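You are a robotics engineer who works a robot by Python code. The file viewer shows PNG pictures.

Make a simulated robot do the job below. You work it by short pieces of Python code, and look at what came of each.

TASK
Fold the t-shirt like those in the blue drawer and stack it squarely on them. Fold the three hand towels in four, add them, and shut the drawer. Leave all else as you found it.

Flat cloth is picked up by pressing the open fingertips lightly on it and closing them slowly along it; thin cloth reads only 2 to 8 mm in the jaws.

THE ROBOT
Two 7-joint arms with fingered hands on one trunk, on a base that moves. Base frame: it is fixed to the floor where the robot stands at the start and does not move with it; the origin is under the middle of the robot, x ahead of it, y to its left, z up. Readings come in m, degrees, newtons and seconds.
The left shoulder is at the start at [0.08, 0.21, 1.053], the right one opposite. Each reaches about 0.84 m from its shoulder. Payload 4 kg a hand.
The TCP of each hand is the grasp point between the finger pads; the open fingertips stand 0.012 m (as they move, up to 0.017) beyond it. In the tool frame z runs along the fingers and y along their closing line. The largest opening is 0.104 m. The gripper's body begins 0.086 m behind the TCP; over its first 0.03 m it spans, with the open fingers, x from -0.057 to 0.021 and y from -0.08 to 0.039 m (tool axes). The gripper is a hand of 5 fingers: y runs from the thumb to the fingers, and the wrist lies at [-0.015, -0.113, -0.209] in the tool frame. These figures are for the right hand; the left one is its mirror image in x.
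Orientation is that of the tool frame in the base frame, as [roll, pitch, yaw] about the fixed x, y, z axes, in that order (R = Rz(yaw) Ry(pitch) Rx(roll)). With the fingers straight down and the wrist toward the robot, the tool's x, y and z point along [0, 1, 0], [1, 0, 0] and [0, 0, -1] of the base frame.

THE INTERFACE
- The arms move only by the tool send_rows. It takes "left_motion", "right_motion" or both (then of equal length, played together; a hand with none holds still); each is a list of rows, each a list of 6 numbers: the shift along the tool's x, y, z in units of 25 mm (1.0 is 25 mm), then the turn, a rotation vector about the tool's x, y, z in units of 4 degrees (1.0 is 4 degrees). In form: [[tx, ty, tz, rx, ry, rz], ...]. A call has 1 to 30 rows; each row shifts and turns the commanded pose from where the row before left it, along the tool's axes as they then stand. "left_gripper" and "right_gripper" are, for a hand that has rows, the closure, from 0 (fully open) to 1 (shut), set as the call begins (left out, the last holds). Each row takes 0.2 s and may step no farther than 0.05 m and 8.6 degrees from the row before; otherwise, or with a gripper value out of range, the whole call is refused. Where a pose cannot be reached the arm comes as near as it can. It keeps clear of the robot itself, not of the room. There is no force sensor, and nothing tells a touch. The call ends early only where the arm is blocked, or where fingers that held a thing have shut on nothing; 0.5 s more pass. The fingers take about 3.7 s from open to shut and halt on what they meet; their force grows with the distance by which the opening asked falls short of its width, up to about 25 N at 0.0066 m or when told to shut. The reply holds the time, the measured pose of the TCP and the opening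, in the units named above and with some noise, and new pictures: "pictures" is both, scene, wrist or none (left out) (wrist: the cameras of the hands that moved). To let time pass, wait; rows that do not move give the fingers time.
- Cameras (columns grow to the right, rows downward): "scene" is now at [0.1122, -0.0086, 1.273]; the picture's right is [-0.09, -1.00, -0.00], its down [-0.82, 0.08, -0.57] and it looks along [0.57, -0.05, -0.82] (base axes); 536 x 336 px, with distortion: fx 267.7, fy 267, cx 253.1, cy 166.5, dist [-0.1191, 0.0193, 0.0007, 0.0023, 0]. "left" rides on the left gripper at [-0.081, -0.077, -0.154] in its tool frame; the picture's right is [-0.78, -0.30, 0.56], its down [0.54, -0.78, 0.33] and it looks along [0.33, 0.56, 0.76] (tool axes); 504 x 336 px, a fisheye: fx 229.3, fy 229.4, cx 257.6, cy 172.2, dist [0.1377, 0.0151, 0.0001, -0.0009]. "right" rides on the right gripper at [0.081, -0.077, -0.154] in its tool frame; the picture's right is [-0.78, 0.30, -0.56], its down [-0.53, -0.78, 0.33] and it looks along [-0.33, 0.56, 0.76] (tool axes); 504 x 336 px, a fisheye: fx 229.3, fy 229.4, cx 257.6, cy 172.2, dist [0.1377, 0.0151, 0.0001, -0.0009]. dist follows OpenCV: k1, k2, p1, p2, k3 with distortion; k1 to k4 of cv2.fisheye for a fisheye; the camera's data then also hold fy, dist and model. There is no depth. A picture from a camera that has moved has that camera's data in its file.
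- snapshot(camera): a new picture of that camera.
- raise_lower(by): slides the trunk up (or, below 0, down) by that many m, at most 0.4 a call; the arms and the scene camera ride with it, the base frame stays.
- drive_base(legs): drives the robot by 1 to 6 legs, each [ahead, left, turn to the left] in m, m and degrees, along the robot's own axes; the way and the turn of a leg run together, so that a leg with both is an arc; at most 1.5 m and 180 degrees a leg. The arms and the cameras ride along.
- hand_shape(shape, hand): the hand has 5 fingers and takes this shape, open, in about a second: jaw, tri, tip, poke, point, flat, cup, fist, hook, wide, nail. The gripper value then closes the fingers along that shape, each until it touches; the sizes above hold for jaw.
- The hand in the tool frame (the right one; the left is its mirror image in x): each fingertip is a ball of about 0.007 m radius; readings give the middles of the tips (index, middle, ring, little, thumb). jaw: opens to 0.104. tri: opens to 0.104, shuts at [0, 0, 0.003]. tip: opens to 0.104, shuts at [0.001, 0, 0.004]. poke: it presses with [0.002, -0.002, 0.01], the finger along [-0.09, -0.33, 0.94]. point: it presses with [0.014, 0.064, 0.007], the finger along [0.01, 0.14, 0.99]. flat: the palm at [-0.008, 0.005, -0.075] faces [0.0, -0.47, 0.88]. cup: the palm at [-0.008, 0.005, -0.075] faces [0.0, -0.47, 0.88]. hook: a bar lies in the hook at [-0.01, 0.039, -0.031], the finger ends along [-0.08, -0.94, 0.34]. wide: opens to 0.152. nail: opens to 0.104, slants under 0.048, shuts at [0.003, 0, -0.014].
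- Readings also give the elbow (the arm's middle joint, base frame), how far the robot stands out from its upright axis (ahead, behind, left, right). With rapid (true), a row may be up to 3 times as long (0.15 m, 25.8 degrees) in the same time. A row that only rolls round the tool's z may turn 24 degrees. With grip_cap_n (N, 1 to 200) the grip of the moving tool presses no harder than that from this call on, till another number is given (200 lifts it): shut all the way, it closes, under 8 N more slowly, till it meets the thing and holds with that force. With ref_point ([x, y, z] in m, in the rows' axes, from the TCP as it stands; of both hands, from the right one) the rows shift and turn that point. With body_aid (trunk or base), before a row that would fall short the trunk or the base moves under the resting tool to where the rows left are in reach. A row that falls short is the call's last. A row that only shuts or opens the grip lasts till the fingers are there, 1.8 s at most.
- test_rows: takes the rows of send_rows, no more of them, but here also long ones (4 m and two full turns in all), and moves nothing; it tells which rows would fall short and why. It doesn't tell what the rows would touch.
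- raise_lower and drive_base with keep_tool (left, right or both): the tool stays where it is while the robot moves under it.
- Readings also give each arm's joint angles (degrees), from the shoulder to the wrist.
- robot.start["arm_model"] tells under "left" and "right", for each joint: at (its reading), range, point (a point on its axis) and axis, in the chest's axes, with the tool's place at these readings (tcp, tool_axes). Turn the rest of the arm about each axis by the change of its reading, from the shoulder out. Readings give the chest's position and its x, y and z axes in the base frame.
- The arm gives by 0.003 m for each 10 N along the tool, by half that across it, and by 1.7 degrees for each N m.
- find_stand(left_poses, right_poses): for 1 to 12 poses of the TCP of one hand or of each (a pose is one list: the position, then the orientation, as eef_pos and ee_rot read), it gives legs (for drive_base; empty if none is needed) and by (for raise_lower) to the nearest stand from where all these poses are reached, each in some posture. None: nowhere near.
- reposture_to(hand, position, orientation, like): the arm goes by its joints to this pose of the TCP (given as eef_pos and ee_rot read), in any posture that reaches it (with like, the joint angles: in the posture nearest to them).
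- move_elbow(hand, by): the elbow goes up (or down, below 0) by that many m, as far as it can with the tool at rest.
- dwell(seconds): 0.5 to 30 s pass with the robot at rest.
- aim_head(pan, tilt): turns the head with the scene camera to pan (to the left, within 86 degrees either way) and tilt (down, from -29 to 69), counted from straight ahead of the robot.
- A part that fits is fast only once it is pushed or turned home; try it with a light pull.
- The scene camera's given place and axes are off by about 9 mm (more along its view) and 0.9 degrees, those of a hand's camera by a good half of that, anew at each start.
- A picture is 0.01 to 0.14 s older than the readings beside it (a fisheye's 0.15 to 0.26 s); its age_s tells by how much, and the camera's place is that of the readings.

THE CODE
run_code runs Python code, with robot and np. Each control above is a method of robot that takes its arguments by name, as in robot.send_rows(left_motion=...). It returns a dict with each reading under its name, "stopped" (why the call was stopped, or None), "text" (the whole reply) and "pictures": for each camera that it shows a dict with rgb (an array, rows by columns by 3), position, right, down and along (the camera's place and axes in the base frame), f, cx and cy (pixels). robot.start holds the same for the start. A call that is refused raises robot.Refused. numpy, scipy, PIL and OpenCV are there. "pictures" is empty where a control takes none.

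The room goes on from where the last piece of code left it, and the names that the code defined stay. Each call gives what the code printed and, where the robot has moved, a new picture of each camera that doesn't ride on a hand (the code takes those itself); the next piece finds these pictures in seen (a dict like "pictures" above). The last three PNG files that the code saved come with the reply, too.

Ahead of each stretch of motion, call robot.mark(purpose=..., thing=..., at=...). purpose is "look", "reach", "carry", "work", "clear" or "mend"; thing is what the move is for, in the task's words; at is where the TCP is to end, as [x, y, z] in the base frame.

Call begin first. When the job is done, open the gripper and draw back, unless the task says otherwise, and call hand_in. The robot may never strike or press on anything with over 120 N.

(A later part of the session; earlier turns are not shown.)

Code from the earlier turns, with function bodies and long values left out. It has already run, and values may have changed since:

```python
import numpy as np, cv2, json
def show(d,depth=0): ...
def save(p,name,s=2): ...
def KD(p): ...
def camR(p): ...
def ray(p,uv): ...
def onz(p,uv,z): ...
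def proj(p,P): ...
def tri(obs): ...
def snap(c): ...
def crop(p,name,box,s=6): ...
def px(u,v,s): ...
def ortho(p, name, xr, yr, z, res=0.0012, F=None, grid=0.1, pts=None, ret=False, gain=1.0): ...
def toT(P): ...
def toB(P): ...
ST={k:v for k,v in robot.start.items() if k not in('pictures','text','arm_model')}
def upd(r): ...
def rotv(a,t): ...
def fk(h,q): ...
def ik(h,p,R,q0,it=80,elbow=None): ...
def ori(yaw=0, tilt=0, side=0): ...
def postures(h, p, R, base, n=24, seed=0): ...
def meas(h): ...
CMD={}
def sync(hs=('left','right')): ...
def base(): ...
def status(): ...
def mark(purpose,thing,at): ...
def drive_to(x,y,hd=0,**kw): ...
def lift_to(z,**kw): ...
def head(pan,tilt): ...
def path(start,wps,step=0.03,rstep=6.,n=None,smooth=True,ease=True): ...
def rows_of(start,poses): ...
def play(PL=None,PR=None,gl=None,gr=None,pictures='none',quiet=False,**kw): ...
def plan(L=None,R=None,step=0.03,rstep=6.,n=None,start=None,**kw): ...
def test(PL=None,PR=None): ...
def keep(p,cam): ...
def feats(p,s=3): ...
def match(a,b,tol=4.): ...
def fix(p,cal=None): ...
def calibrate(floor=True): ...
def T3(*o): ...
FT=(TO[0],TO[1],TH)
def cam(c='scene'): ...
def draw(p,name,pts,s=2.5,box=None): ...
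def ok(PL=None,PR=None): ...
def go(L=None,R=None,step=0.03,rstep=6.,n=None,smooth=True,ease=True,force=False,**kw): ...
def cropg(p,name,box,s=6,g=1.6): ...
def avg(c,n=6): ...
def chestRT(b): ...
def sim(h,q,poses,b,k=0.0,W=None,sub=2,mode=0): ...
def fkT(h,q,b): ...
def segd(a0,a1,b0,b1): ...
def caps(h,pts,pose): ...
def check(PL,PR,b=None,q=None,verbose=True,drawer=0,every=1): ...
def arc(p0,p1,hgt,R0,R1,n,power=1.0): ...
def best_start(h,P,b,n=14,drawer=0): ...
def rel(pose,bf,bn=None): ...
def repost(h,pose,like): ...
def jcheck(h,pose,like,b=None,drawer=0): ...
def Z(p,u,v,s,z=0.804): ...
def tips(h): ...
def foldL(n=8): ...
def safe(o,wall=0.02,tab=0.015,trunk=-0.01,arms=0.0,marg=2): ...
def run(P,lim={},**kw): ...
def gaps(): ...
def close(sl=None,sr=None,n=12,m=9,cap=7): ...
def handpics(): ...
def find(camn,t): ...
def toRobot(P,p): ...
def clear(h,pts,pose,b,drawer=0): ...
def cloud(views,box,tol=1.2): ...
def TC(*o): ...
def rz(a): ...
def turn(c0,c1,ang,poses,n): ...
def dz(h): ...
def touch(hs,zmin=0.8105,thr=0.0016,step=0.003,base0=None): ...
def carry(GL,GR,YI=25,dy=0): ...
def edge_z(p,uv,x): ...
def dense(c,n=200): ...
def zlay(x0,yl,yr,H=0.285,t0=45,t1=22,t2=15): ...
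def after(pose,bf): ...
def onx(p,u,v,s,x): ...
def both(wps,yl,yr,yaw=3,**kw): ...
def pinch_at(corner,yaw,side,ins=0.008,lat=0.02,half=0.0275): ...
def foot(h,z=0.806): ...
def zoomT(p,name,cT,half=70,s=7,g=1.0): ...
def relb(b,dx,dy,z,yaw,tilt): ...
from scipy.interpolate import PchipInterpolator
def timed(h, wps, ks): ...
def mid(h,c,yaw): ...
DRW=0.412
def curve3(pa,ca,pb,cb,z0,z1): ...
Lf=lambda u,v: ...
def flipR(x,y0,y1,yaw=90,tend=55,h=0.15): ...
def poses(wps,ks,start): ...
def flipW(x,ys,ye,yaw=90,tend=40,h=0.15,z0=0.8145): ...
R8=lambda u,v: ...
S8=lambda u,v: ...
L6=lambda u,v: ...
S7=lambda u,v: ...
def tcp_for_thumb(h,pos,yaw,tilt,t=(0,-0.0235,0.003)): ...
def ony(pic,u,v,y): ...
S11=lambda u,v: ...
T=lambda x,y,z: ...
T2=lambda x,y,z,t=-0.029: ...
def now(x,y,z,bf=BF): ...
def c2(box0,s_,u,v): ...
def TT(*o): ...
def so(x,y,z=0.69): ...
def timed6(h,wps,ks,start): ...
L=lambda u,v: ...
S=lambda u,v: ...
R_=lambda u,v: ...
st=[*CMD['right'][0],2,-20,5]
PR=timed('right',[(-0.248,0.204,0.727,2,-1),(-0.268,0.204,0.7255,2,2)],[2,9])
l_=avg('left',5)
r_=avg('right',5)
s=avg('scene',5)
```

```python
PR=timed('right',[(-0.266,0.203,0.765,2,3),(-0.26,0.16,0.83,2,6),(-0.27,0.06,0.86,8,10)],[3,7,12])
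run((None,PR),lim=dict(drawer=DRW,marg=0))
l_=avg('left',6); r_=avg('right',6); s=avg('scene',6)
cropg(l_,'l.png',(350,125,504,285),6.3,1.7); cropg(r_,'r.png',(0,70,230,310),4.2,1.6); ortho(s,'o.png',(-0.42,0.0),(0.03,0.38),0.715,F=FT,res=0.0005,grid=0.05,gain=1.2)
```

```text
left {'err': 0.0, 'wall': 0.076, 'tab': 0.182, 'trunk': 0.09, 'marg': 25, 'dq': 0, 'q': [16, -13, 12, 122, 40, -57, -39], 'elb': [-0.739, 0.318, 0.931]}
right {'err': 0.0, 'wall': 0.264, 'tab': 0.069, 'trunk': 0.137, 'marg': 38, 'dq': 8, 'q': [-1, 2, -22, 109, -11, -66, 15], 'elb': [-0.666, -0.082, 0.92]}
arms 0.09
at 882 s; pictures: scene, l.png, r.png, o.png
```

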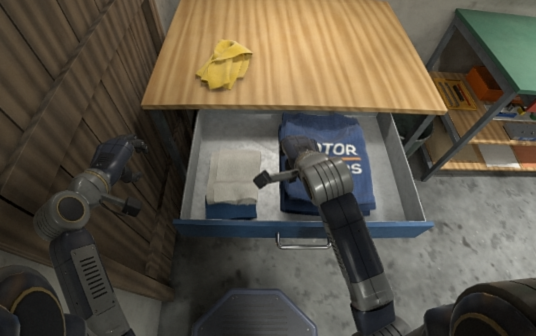

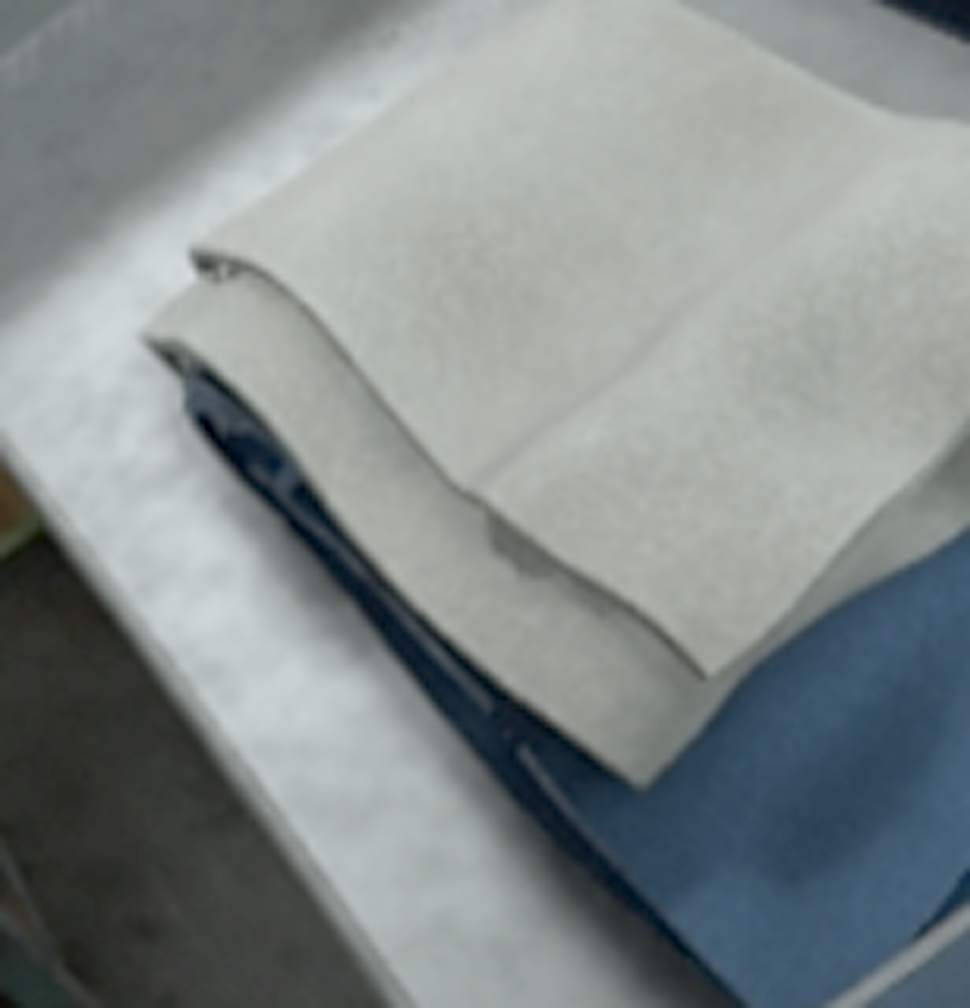

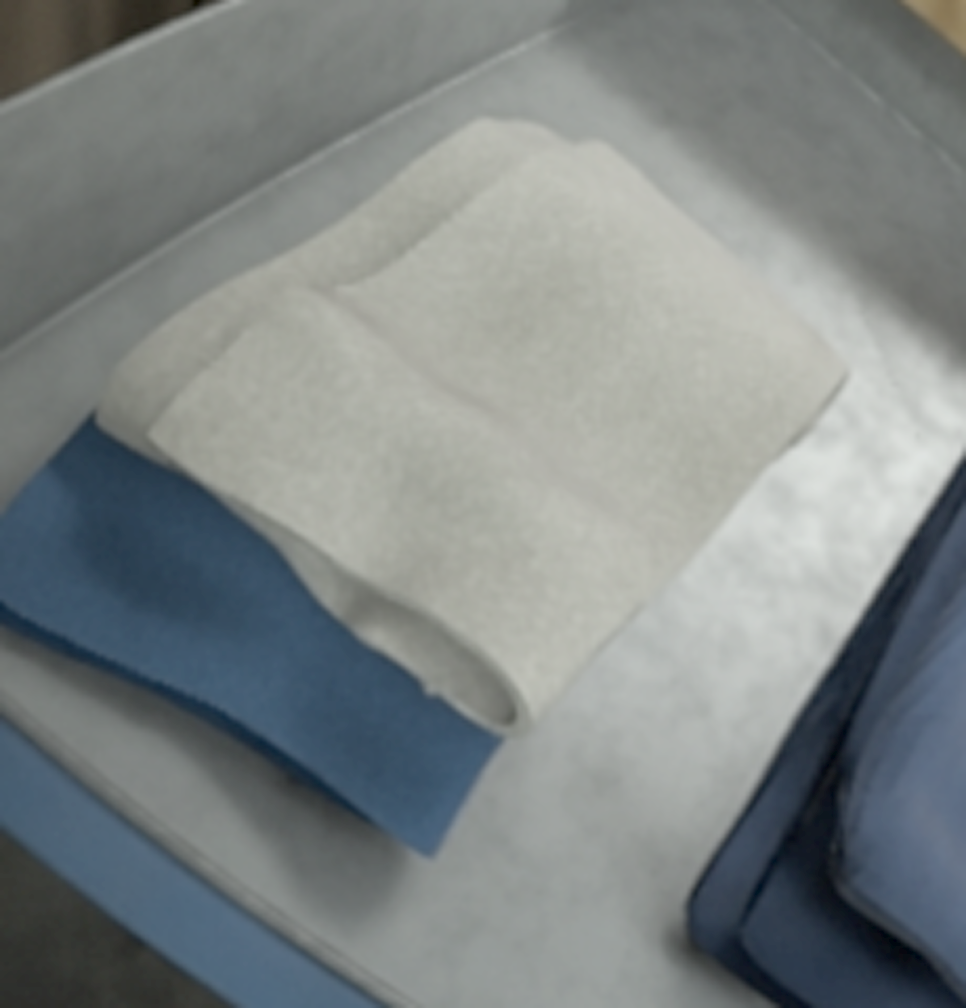

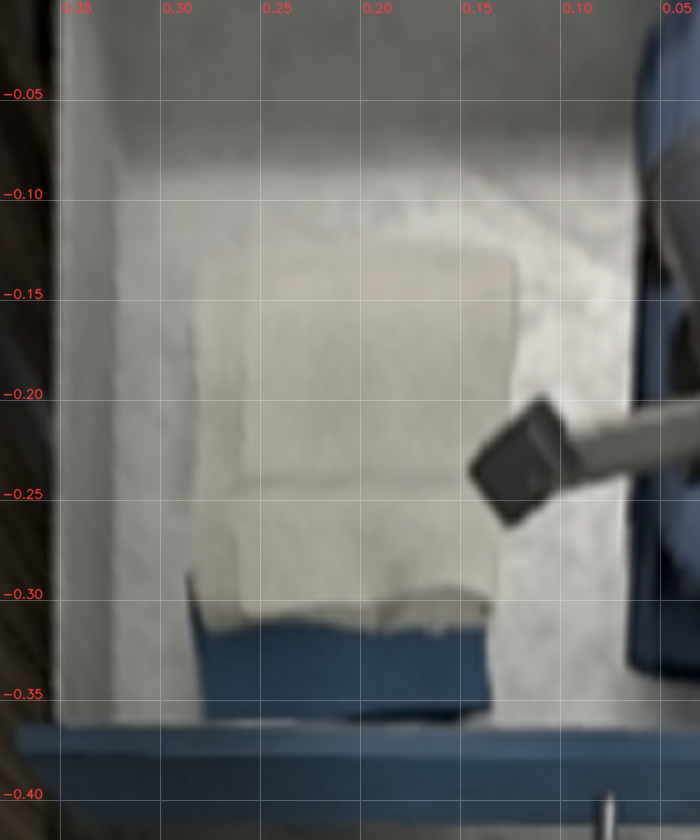

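```python
L=lambda u,v:(l_,c2((350,125),6.3,u,v)); R_=lambda u,v:(r_,c2((0,70),4.2,u,v)); S=lambda x,y:(s,so(x,y,0.715))
print('top L corner',TT(L(708,675),R_(150,436),S(-0.307,0.257)))
print('2nd L corner',TT(L(640,788),R_(95,418),S(-0.317,0.277)))
print('top crease L',TT(L(475,493),R_(335,288),S(-0.246,0.264)))
print('top loop L',TT(L(192,252),R_(590,142)))
print('2nd loop L',TT(L(143,335),R_(490,118)))
print('loop R',TT(R_(848,375),S(-0.128,0.122)))
print('near R',TT(R_(528,722),S(-0.305,0.134)))
print('low R tip',TT(R_(430,692),S(-0.317,0.162)))
print('blue near R',TT(R_(430,855),S(-0.353,0.135)))
```

```text
top L corner (array([-0.316,  0.254,  0.736]), array([[-0.4, -0.3],
       [-0.3,  0.4],
       [ 0. ,  0. ]]))
2nd L corner (array([-0.32 ,  0.274,  0.722]), array([[-1.2, -0.1],
       [-1.2,  0.6],
       [ 0.5, -0.1]]))
top crease L (array([-0.253,  0.258,  0.732]), array([[-1.4, -0. ],
       [-2.9,  1.3],
       [ 0.9, -0.8]]))
top loop L (array([-0.13 ,  0.255,  0.721]), array([[-0.2, -0.1],
       [-0.1,  0.2]]))
2nd loop L (array([-0.154,  0.283,  0.727]), array([[ 0.9,  0.9],
       [ 0.7, -1.2]]))
loop R (array([-0.113,  0.122,  0.694]), array([[ 0.2,  0.2],
       [-0.1,  0. ]]))
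near R (array([-0.31 ,  0.134,  0.726]), array([[-0.1, -0.1],
       [ 0. ,  0. ]]))
low R tip (array([-0.313,  0.162,  0.706]), array([[-0.3, -0.6],
       [ 0.2,  0.1]]))
blue near R (array([-0.348,  0.134,  0.702]), array([[-0.3, -0.3],
       [ 0.2,  0. ]]))
at 882 s; pictures: none, as the robot has not moved
```

```python
P1=timed('right',[(-0.17,0.17,0.80,4,18),(-0.123,0.195,0.745,2,26),(-0.123,0.195,0.712,2,26)],[7,12,16])
o=check(None,P1,drawer=DRW); print(ok(None,P1))
P2=poses([(-0.123,0.195,0.697,2,26),(-0.025,0.195,0.697,2,30)],[3,12],[-0.123,0.195,0.712,2,26])
o2=check(None,P2,drawer=DRW,q={'right':o['right']['q']})
```

```text
left {'err': 0.0, 'wall': 0.076, 'tab': 0.182, 'trunk': 0.091, 'marg': 25, 'dq': 0, 'q': [16, -13, 12, 122, 39, -57, -39], 'elb': [-0.738, 0.318, 0.931]}
right {'err': 0.0, 'wall': 0.275, 'tab': 0.06, 'trunk': 0.147, 'marg': 32, 'dq': 8, 'q': [-25, 33, -30, 34, -60, -36, 96], 'elb': [-0.518, -0.02, 0.96]}
arms 0.11
True
left {'err': 0.0, 'wall': 0.076, 'tab': 0.182, 'trunk': 0.091, 'marg': 25, 'dq': 0, 'q': [16, -13, 12, 122, 39, -57, -39], 'elb': [-0.738, 0.318, 0.931]}
right {'err': 0.045, 'wall': 0.275, 'tab': 0.039, 'trunk': 0.167, 'marg': 1, 'dq': 8, 'q': [-28, 50, -40, 3, -75, -26, 128], 'elb': [-0.457, 0.018, 1.017]}
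arms 0.14
at 882 s; pictures: scene
```

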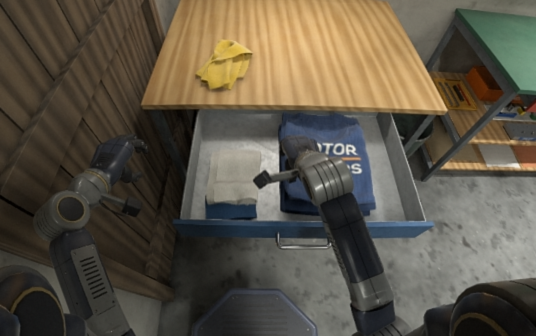

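```python
BF=np.array([-0.59,0.138,0,1.22])
def poses6(wps,ks,start):
    f=PchipInterpolator([0]+list(ks),np.array([start]+[list(w) for w in wps],float))
    return [(f(k)[:3],ori(*f(k)[3:6])) for k in range(1,ks[-1]+1)]
q={h:ST[h+'_joint angles'] for h in('left','right')}
p0=CMD['right'][0]+[0.147,0.003,0]
P1=poses6([(-0.125,0.16,0.83,55,4,0),(-0.13,0.20,0.76,86,2,0),(-0.13,0.20,0.70,86,2,0)],[8,14,19],[*p0,8,10,0])
o=check(None,P1,b=BF,q=q,drawer=DRW)
P2=poses6([(-0.045,0.20,0.70,86,2,-25)],[10],[-0.13,0.20,0.70,86,2,0])
o2=check(None,P2,b=BF,drawer=DRW,q={'right':o['right']['q'],'left':q['left']})
```

```text
left {'err': 0.0, 'wall': 0.073, 'tab': 0.181, 'trunk': 0.091, 'marg': 25, 'dq': 0, 'q': [16, -13, 12, 122, 39, -57, -39], 'elb': [-0.591, 0.321, 0.931]}
right {'err': 0.0, 'wall': 0.321, 'tab': 0.072, 'trunk': 0.142, 'marg': 39, 'dq': 7, 'q': [-7, 29, -27, 52, 51, -61, -72], 'elb': [-0.384, -0.066, 0.949]}
arms 0.164
left {'err': 0.0, 'wall': 0.073, 'tab': 0.181, 'trunk': 0.091, 'marg': 25, 'dq': 0, 'q': [16, -13, 12, 122, 39, -57, -39], 'elb': [-0.591, 0.321, 0.931]}
right {'err': 0.0, 'wall': 0.318, 'tab': 0.024, 'trunk': 0.184, 'marg': 47, 'dq': 3, 'q': [-8, 29, -29, 49, 47, -38, -84], 'elb': [-0.383, -0.064, 0.949]}
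arms 0.2
at 882 s; pictures: none, as the robot has not moved
```

```python
mark('mend','white hand towel',(-0.045,0.2,0.70))
drive_to(-0.59,0.138,0)
p0=CMD['right'][0]
P1=timed6('right',[(-0.125,0.16,0.83,55,4,0),(-0.128,0.20,0.755,86,2,0)],[8,15],[*p0,8,10,0])
run((None,P1),lim=dict(drawer=DRW,marg=0),gr=0.6); status()
l_=avg('left',6); r_=avg('right',6); s=avg('scene',6)
save(l_,'l.png',2); draw(r_,'r.png',foot('right',0.70),2); save(s,'s.png',2)
```

```text
left {'err': 0.0, 'wall': 0.069, 'tab': 0.181, 'trunk': 0.09, 'marg': 25, 'dq': 0, 'q': [16, -13, 12, 122, 40, -57, -39], 'elb': [-0.591, 0.324, 0.931]}
right {'err': 0.0, 'wall': 0.321, 'tab': 0.076, 'trunk': 0.141, 'marg': 39, 'dq': 8, 'q': [-4, 28, -27, 63, 47, -69, -65], 'elb': [-0.384, -0.067, 0.947]}
arms 0.172
t 887.6 base [-0.589  0.141  0.3    1.22 ] stands [0.52, 0.27, 0.36, 0.28]
left [-0.1489  0.4104  0.9112] z [ 0.43 -0.05 -0.9 ] y [ 0.89 -0.11  0.44] w 0.0416 err [ 0.0003  0.0003 -0.0002] q [16, -13, 12, 122, 40, -57, -40] elb [-0.59  0.32  0.93]
right [-0.1276  0.2009  0.755 ] z [ 0.    0.04 -1.  ] y [0.07 1.   0.04] w 0.04 err [0.0004 0.0009 0.    ] q [-5, 27, -26, 65, 46, -70, -64] elb [-0.38 -0.07  0.94]
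at 888 s; pictures: scene, l.png, r.png, s.png
```

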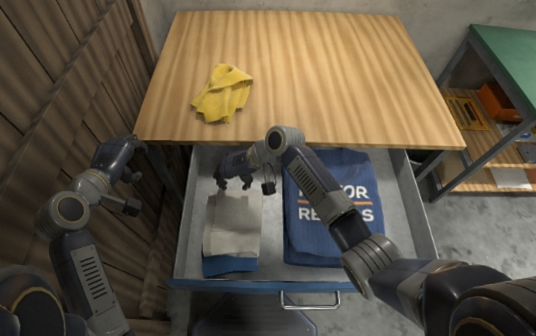

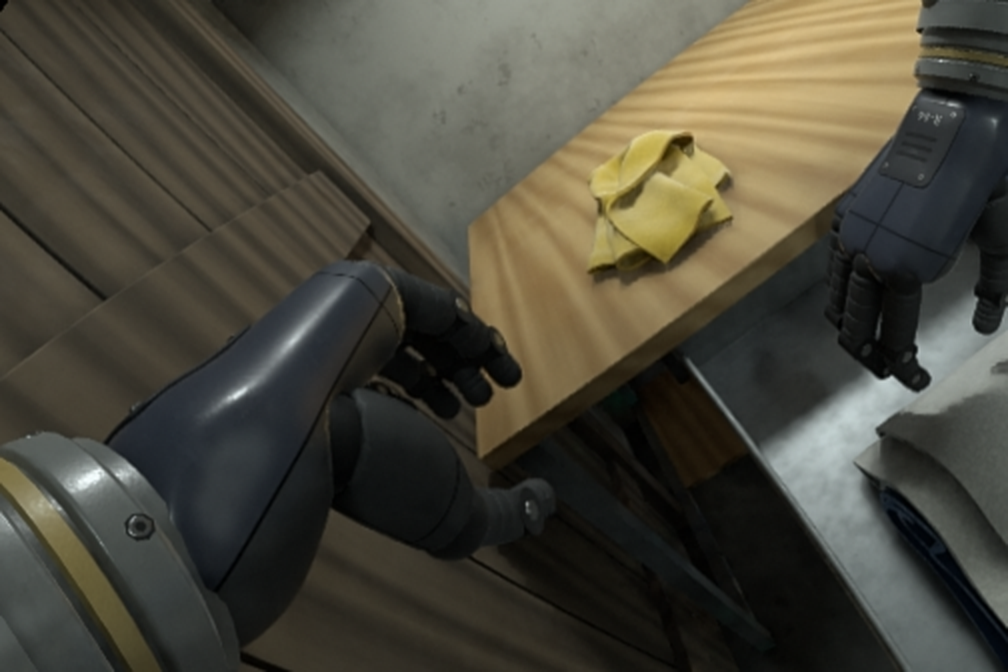

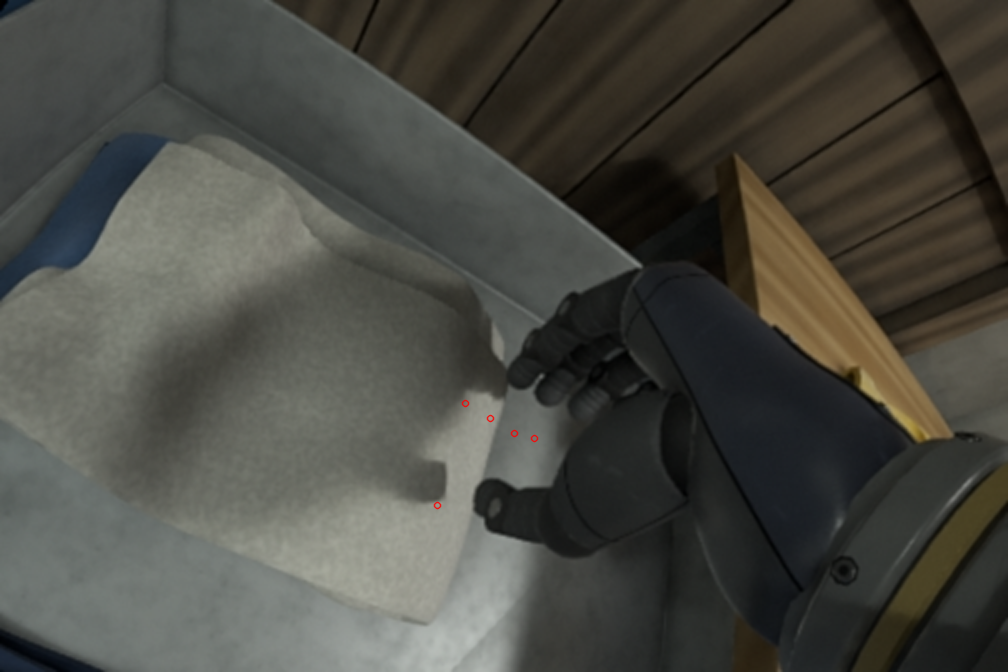

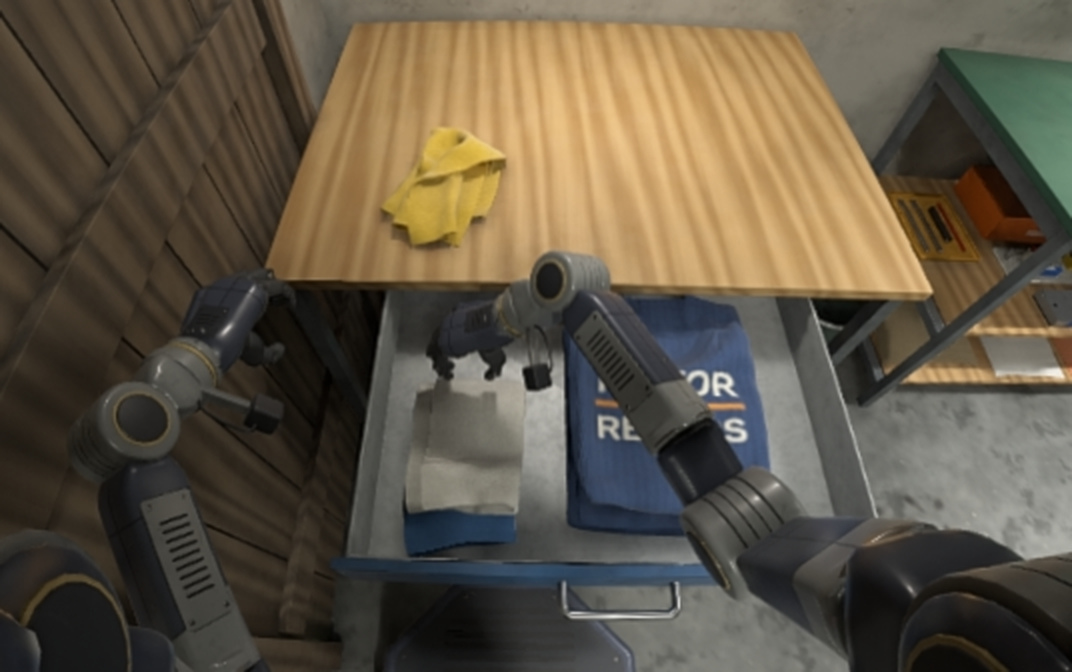

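```python
P1=timed6('right',[(-0.129,0.20,0.712,86,2,0),(-0.129,0.20,0.704,86,2,0)],[4,6],[*CMD['right'][0],86,2,0])
run((None,P1),lim=dict(drawer=DRW,marg=0)); gaps()
touch(['right'],zmin=0.690,thr=0.0022,step=0.003,base0={'right':0.0}); gaps()
l_=avg('left',5); r_=avg('right',5)
cropg(l_,'l.png',(380,130,504,300),6,1.6); save(r_,'r.png',2)
```

```text
left {'err': 0.0, 'wall': 0.069, 'tab': 0.181, 'trunk': 0.09, 'marg': 25, 'dq': 0, 'q': [16, -13, 12, 122, 40, -57, -39], 'elb': [-0.591, 0.324, 0.931]}
right {'err': 0.0, 'wall': 0.321, 'tab': 0.071, 'trunk': 0.184, 'marg': 47, 'dq': 4, 'q': [-6, 28, -26, 53, 50, -62, -72], 'elb': [-0.385, -0.062, 0.947]}
arms 0.181
left gap idx/mid-thumb 0.0569 0.0567 dz -0.0002 | right gap idx/mid-thumb 0.0573 0.057 dz 0.0017 | 
{'right': (np.float64(0.701), np.float64(0.0026))}
left gap idx/mid-thumb 0.0569 0.0567 dz -0.0001 | right gap idx/mid-thumb 0.0548 0.0564 dz 0.0026 |
at 891 s; pictures: scene, l.png, r.png
```

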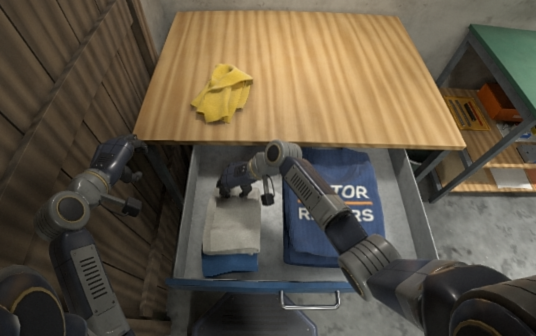

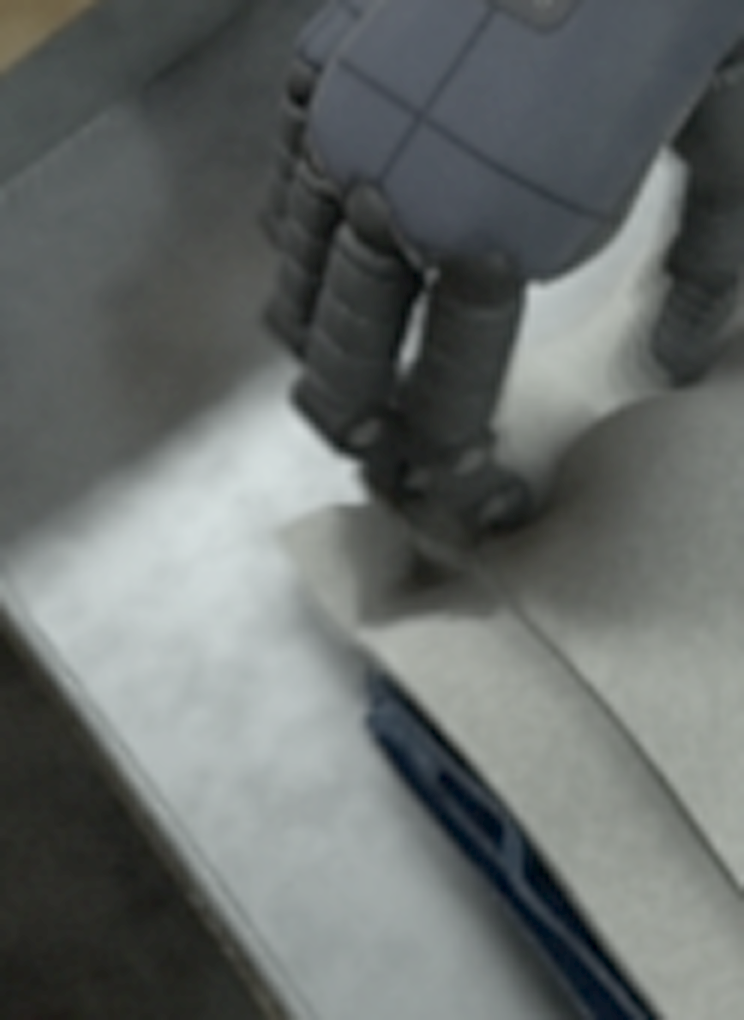

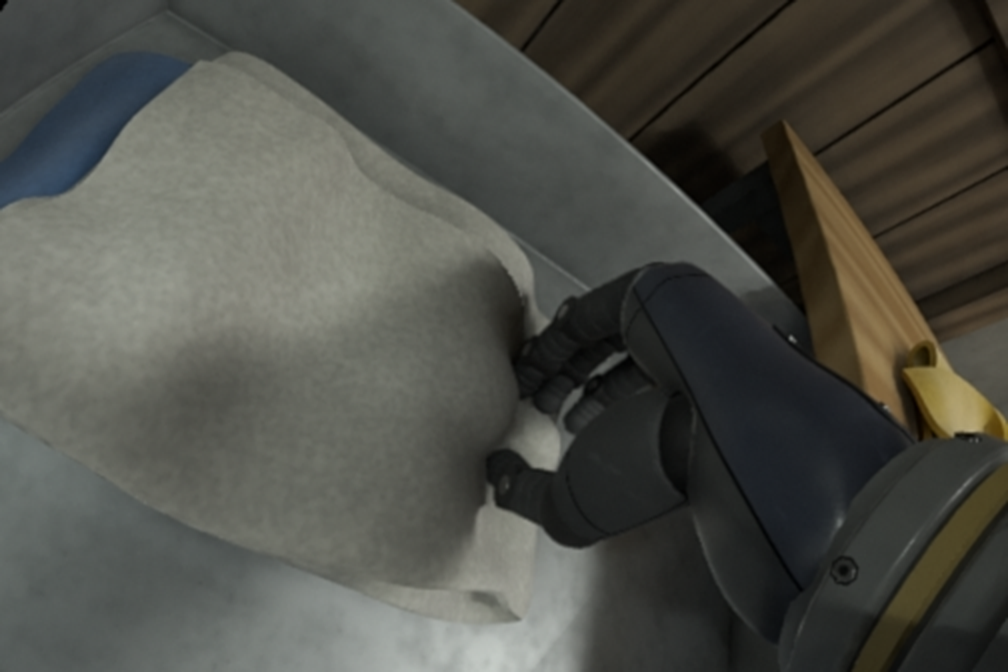

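```python
P1=timed6('right',[(-0.078,0.20,0.7005,86,2,-6)],[8],[*CMD['right'][0],86,2,0])
run((None,P1),lim=dict(drawer=DRW,marg=0)); gaps()
l_=avg('left',5); r_=avg('right',5); s=avg('scene',5)
cropg(l_,'l.png',(370,110,504,320),5,1.6); save(r_,'r.png',2); ortho(s,'o.png',(-0.42,0.0),(0.03,0.38),0.71,F=FT,res=0.0005,grid=0.05,gain=1.2)
```

```text
left {'err': 0.0, 'wall': 0.069, 'tab': 0.181, 'trunk': 0.09, 'marg': 25, 'dq': 0, 'q': [16, -13, 12, 122, 40, -57, -39], 'elb': [-0.591, 0.324, 0.931]}
right {'err': 0.0, 'wall': 0.32, 'tab': 0.029, 'trunk': 0.184, 'marg': 42, 'dq': 3, 'q': [-8, 34, -25, 44, 52, -56, -78], 'elb': [-0.357, -0.053, 0.962]}
arms 0.204
left gap idx/mid-thumb 0.0569 0.0567 dz 0.0 | right gap idx/mid-thumb 0.0422 0.0437 dz 0.0011 |
at 893 s; pictures: scene, l.png, r.png, o.png
```

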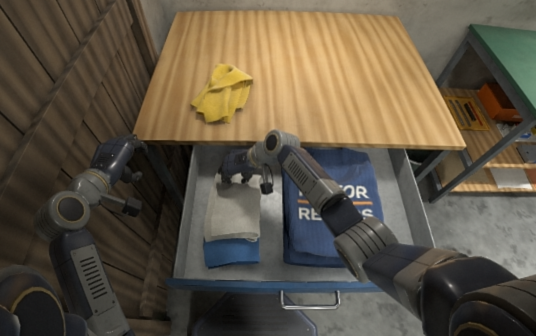

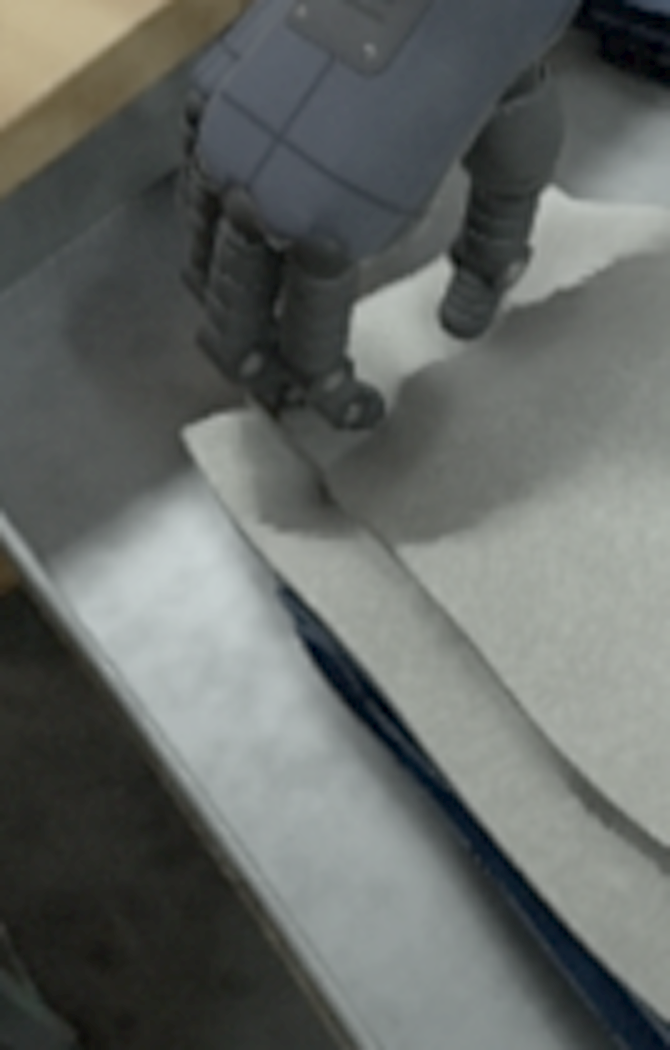

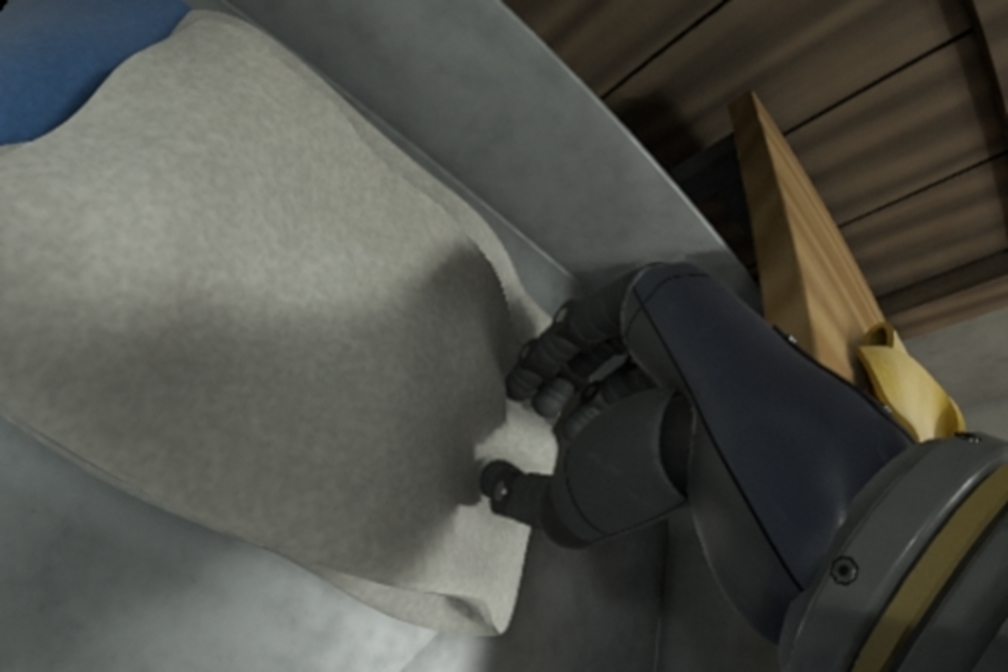

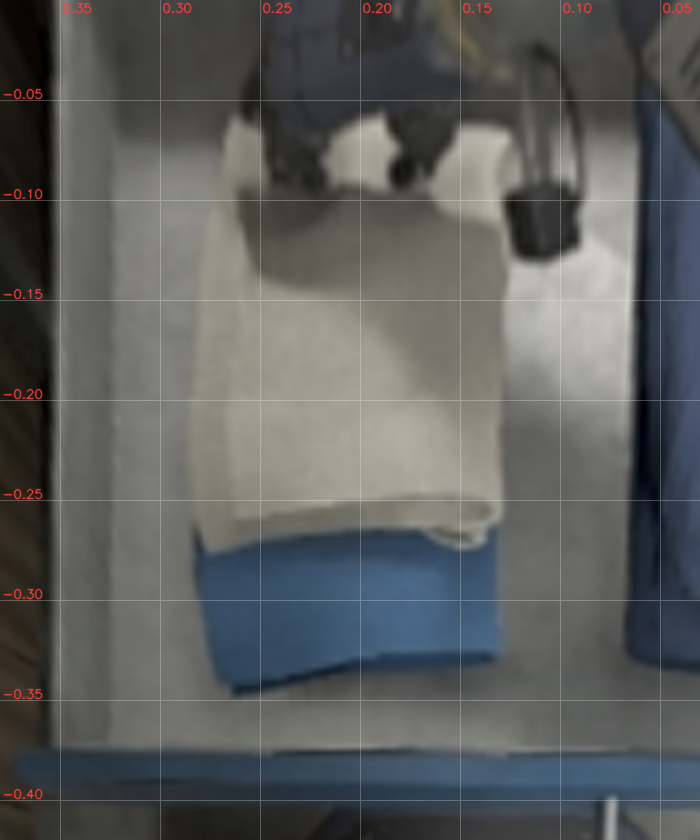

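```python
for yw in(-20,-50,-75):
    PL=timed('left',[(-0.25,0.30,0.86,-7+(yw+7)*0.6,12),(-0.305,0.215,0.78,yw,3),(-0.305,0.21,0.703,yw,2),(-0.33,0.21,0.703,yw,2)],[7,13,18,22])
    print(yw); o=check(PL,None,drawer=DRW)
```

```text
-20
left {'err': 0.0, 'wall': 0.084, 'tab': 0.004, 'trunk': 0.031, 'marg': 16, 'dq': 5, 'q': [11, -41, -22, 105, -5, -29, -15], 'elb': [-0.718, 0.32, 1.003]}
right {'err': 0.0, 'wall': 0.316, 'tab': 0.034, 'trunk': 0.187, 'marg': 43, 'dq': 0, 'q': [-8, 33, -25, 45, 51, -56, -77], 'elb': [-0.361, -0.053, 0.959]}
arms 0.08
-50
left {'err': 0.0, 'wall': 0.075, 'tab': 0.016, 'trunk': 0.064, 'marg': 20, 'dq': 4, 'q': [-3, -31, -7, 105, 29, -47, -57], 'elb': [-0.685, 0.364, 0.974]}
right {'err': 0.0, 'wall': 0.316, 'tab': 0.034, 'trunk': 0.187, 'marg': 43, 'dq': 0, 'q': [-8, 33, -25, 45, 51, -56, -77], 'elb': [-0.361, -0.053, 0.959]}
arms 0.071
-75
left {'err': 0.0, 'wall': 0.067, 'tab': 0.028, 'trunk': 0.087, 'marg': 24, 'dq': 6, 'q': [-7, -22, -1, 100, 39, -67, -80], 'elb': [-0.642, 0.368, 0.949]}
right {'err': 0.0, 'wall': 0.316, 'tab': 0.034, 'trunk': 0.187, 'marg': 43, 'dq': 0, 'q': [-8, 33, -25, 45, 51, -56, -77], 'elb': [-0.361, -0.053, 0.959]}
arms 0.068
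at 893 s; pictures: none, as the robot has not moved
```

```python
PL=timed('left',[(-0.25,0.30,0.86,-50,12),(-0.313,0.21,0.78,-82,3),(-0.314,0.205,0.715,-82,2),(-0.314,0.205,0.7025,-82,2)],[8,15,20,23])
run((PL,None),lim=dict(drawer=DRW,marg=0),gl=0.68); gaps()
l_=avg('left',4); s=avg('scene',4)
save(l_,'l.png',2); ortho(s,'o.png',(-0.42,0.0),(0.03,0.38),0.70,F=FT,res=0.0005,grid=0.05,gain=1.2)
```

```text
left {'err': 0.0, 'wall': 0.066, 'tab': 0.046, 'trunk': 0.092, 'marg': 25, 'dq': 6, 'q': [-8, -16, 0, 96, 39, -73, -84], 'elb': [-0.613, 0.367, 0.937]}
right {'err': 0.0, 'wall': 0.316, 'tab': 0.034, 'trunk': 0.187, 'marg': 43, 'dq': 0, 'q': [-8, 33, -25, 45, 51, -56, -77], 'elb': [-0.361, -0.053, 0.959]}
arms 0.072
left gap idx/mid-thumb 0.0482 0.0471 dz 0.0009 | right gap idx/mid-thumb 0.0422 0.0437 dz 0.0011 |
at 898 s; pictures: scene, l.png, o.png
```

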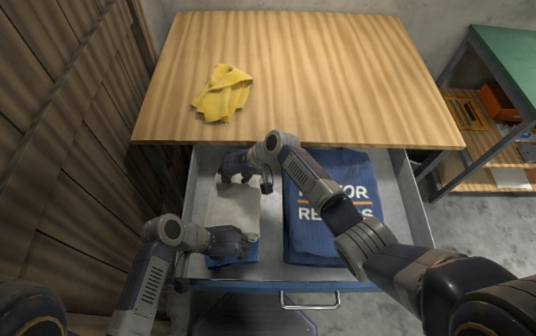

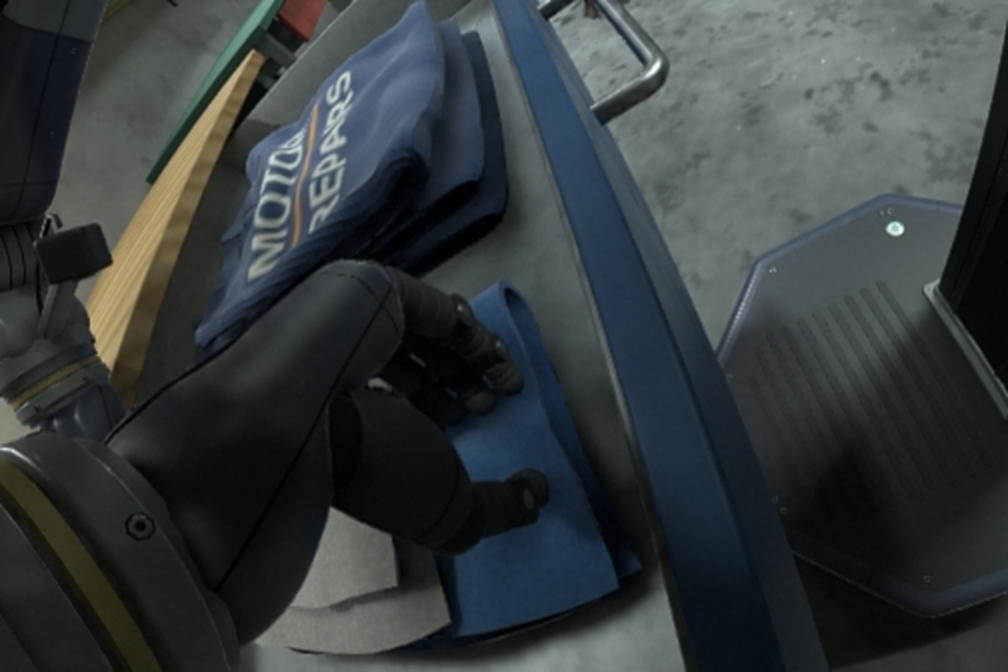

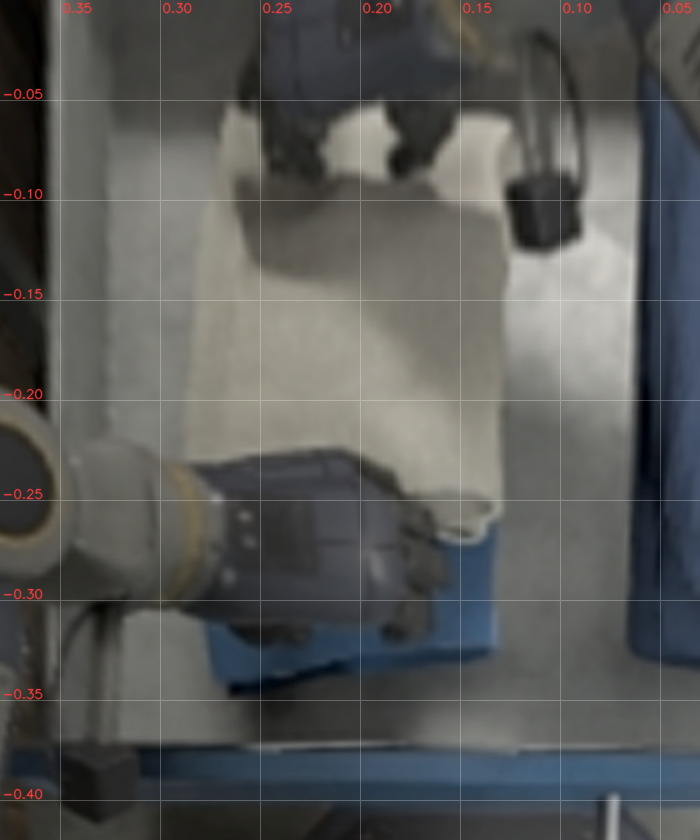

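```python
PL=timed('left',[(-0.314,0.205,0.7005,-82,2),(-0.347,0.205,0.7005,-82,2)],[2,9])
PR=timed6('right',[(-0.078,0.20,0.7005,86,2,-8),(-0.047,0.20,0.7008,86,2,-25)],[2,9],[*CMD['right'][0],86,2,-6])
run((PL,PR),lim=dict(drawer=DRW,marg=0,tab=0.01)); gaps()
l_=avg('left',4); s=avg('scene',4); r_=avg('right',4)
save(l_,'l.png',2); save(r_,'r.png',2); ortho(s,'o.png',(-0.42,0.03),(0.03,0.38),0.70,F=FT,res=0.0005,grid=0.05,gain=1.2)
```

```text
left {'err': 0.0, 'wall': 0.141, 'tab': 0.014, 'trunk': 0.104, 'marg': 42, 'dq': 2, 'q': [-8, -22, -1, 100, 40, -70, -85], 'elb': [-0.643, 0.371, 0.95]}
right {'err': 0.0, 'wall': 0.318, 'tab': 0.026, 'trunk': 0.182, 'marg': 43, 'dq': 3, 'q': [-7, 27, -26, 51, 45, -39, -84], 'elb': [-0.388, -0.06, 0.945]}
arms 0.084
left gap idx/mid-thumb 0.0489 0.0478 dz 0.0012 | right gap idx/mid-thumb 0.0422 0.0437 dz 0.0013 |
at 901 s; pictures: scene, l.png, r.png, o.png
```

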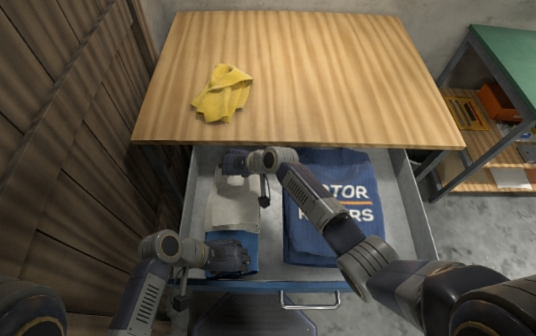

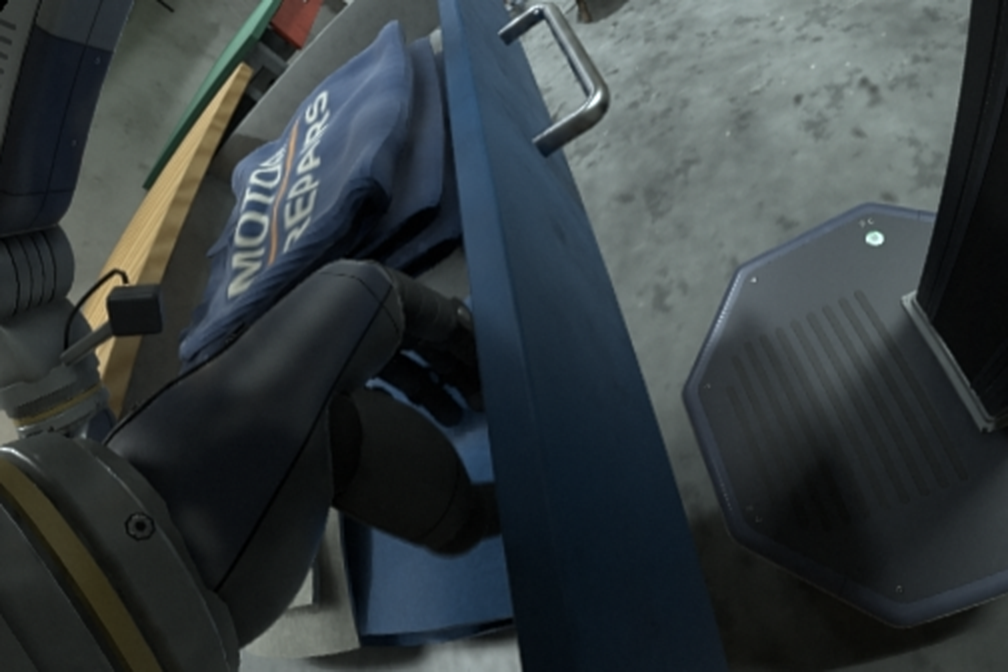

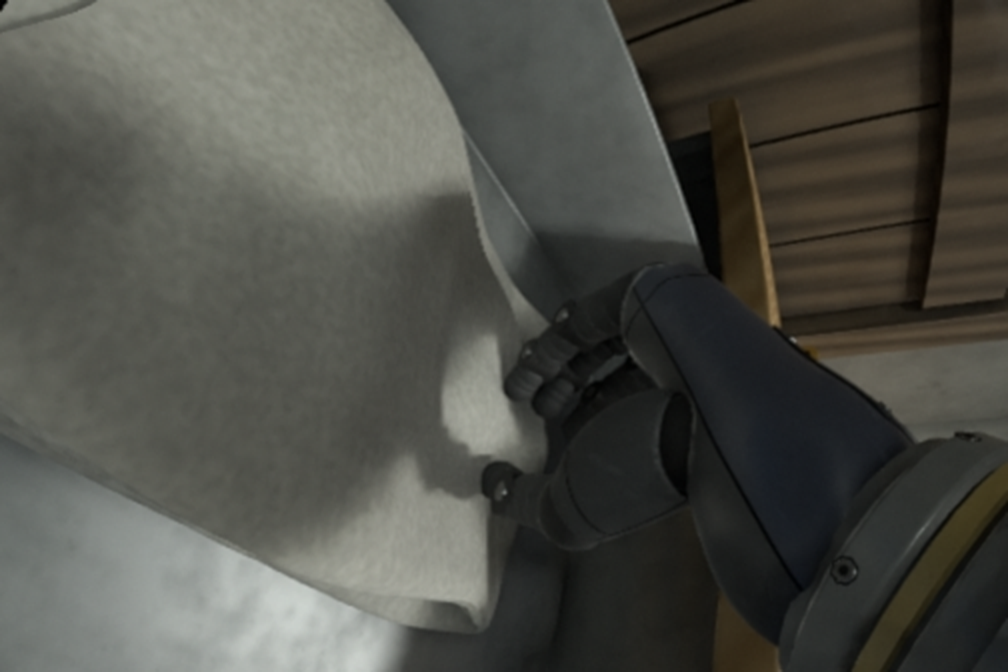

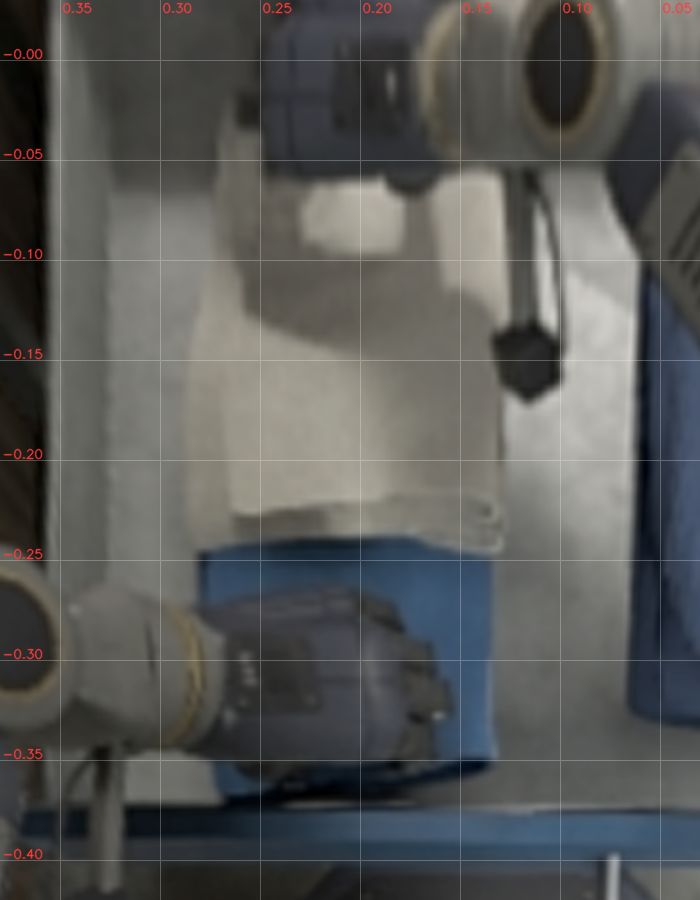

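```python
print(Z(r_,568,560,2,0.68),Z(r_,545,660,2,0.68),Z(r_,575,292,2,0.68),Z(r_,487,628,2,0.69))
PR=timed6('right',[(-0.052,0.20,0.722,86,2,-22),(-0.095,0.20,0.738,86,2,-10),(-0.122,0.20,0.725,86,2,0),(-0.122,0.20,0.7008,86,2,0)],[3,7,11,15],[*CMD['right'][0],86,2,-25])
run((None,PR),lim=dict(drawer=DRW,marg=0,tab=0.01)); gaps()
s=avg('scene',4); r_=avg('right',4)
save(r_,'r.png',2); ortho(s,'o.png',(-0.42,0.03),(0.03,0.38),0.70,F=FT,res=0.0005,grid=0.05,gain=1.2)
cropg(r_,'r2.png',(220,220,400,336),5,2.2)
```

```text
[0.0664 0.169  0.68  ] [0.063  0.1112 0.68  ] [0.0076 0.3313 0.68  ] [-0.0162  0.1218  0.69  ]
left {'err': 0.0, 'wall': 0.143, 'tab': 0.01, 'trunk': 0.101, 'marg': 43, 'dq': 0, 'q': [-7, -23, -1, 101, 40, -70, -86], 'elb': [-0.649, 0.369, 0.952]}
right {'err': 0.0, 'wall': 0.318, 'tab': 0.026, 'trunk': 0.182, 'marg': 49, 'dq': 4, 'q': [-7, 29, -25, 51, 50, -61, -73], 'elb': [-0.379, -0.059, 0.95]}
arms 0.105
Traceback (most recent call last):
  File "code308", line 3, in <module>
    run((None,PR),lim=dict(drawer=DRW,marg=0,tab=0.01)); gaps()
    ~~~^^^^^^^^^^^^^^^^^^^^^^^^^^^^^^^^^^^^^^^^^^^^^^^^
  File "code42", line 8, in run
    if not safe(o,**{k:v for k,v in lim.items() if k!='drawer'}): raise RuntimeError('clearance')
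                                                                  ^^^^^^^^^^^^^^^^^^^^^^^^^^^^^^^
RuntimeError: clearance
at 901 s; pictures: none, as the robot has not moved
```

```python
run((None,PR),lim=dict(drawer=DRW,marg=0,tab=0.005)); gaps()
s=avg('scene',4); r_=avg('right',4)
save(r_,'r.png',2); ortho(s,'o.png',(-0.42,0.03),(0.03,0.38),0.70,F=FT,res=0.0005,grid=0.05,gain=1.2)
```

```text
left {'err': 0.0, 'wall': 0.143, 'tab': 0.01, 'trunk': 0.101, 'marg': 43, 'dq': 0, 'q': [-7, -23, -1, 101, 40, -70, -86], 'elb': [-0.649, 0.369, 0.952]}
right {'err': 0.0, 'wall': 0.318, 'tab': 0.026, 'trunk': 0.182, 'marg': 49, 'dq': 4, 'q': [-7, 29, -25, 51, 50, -61, -73], 'elb': [-0.379, -0.059, 0.95]}
arms 0.105
left gap idx/mid-thumb 0.0477 0.0489 dz 0.0009 | right gap idx/mid-thumb 0.0557 0.0556 dz 0.0025 |
at 905 s; pictures: scene, r.png, o.png
```

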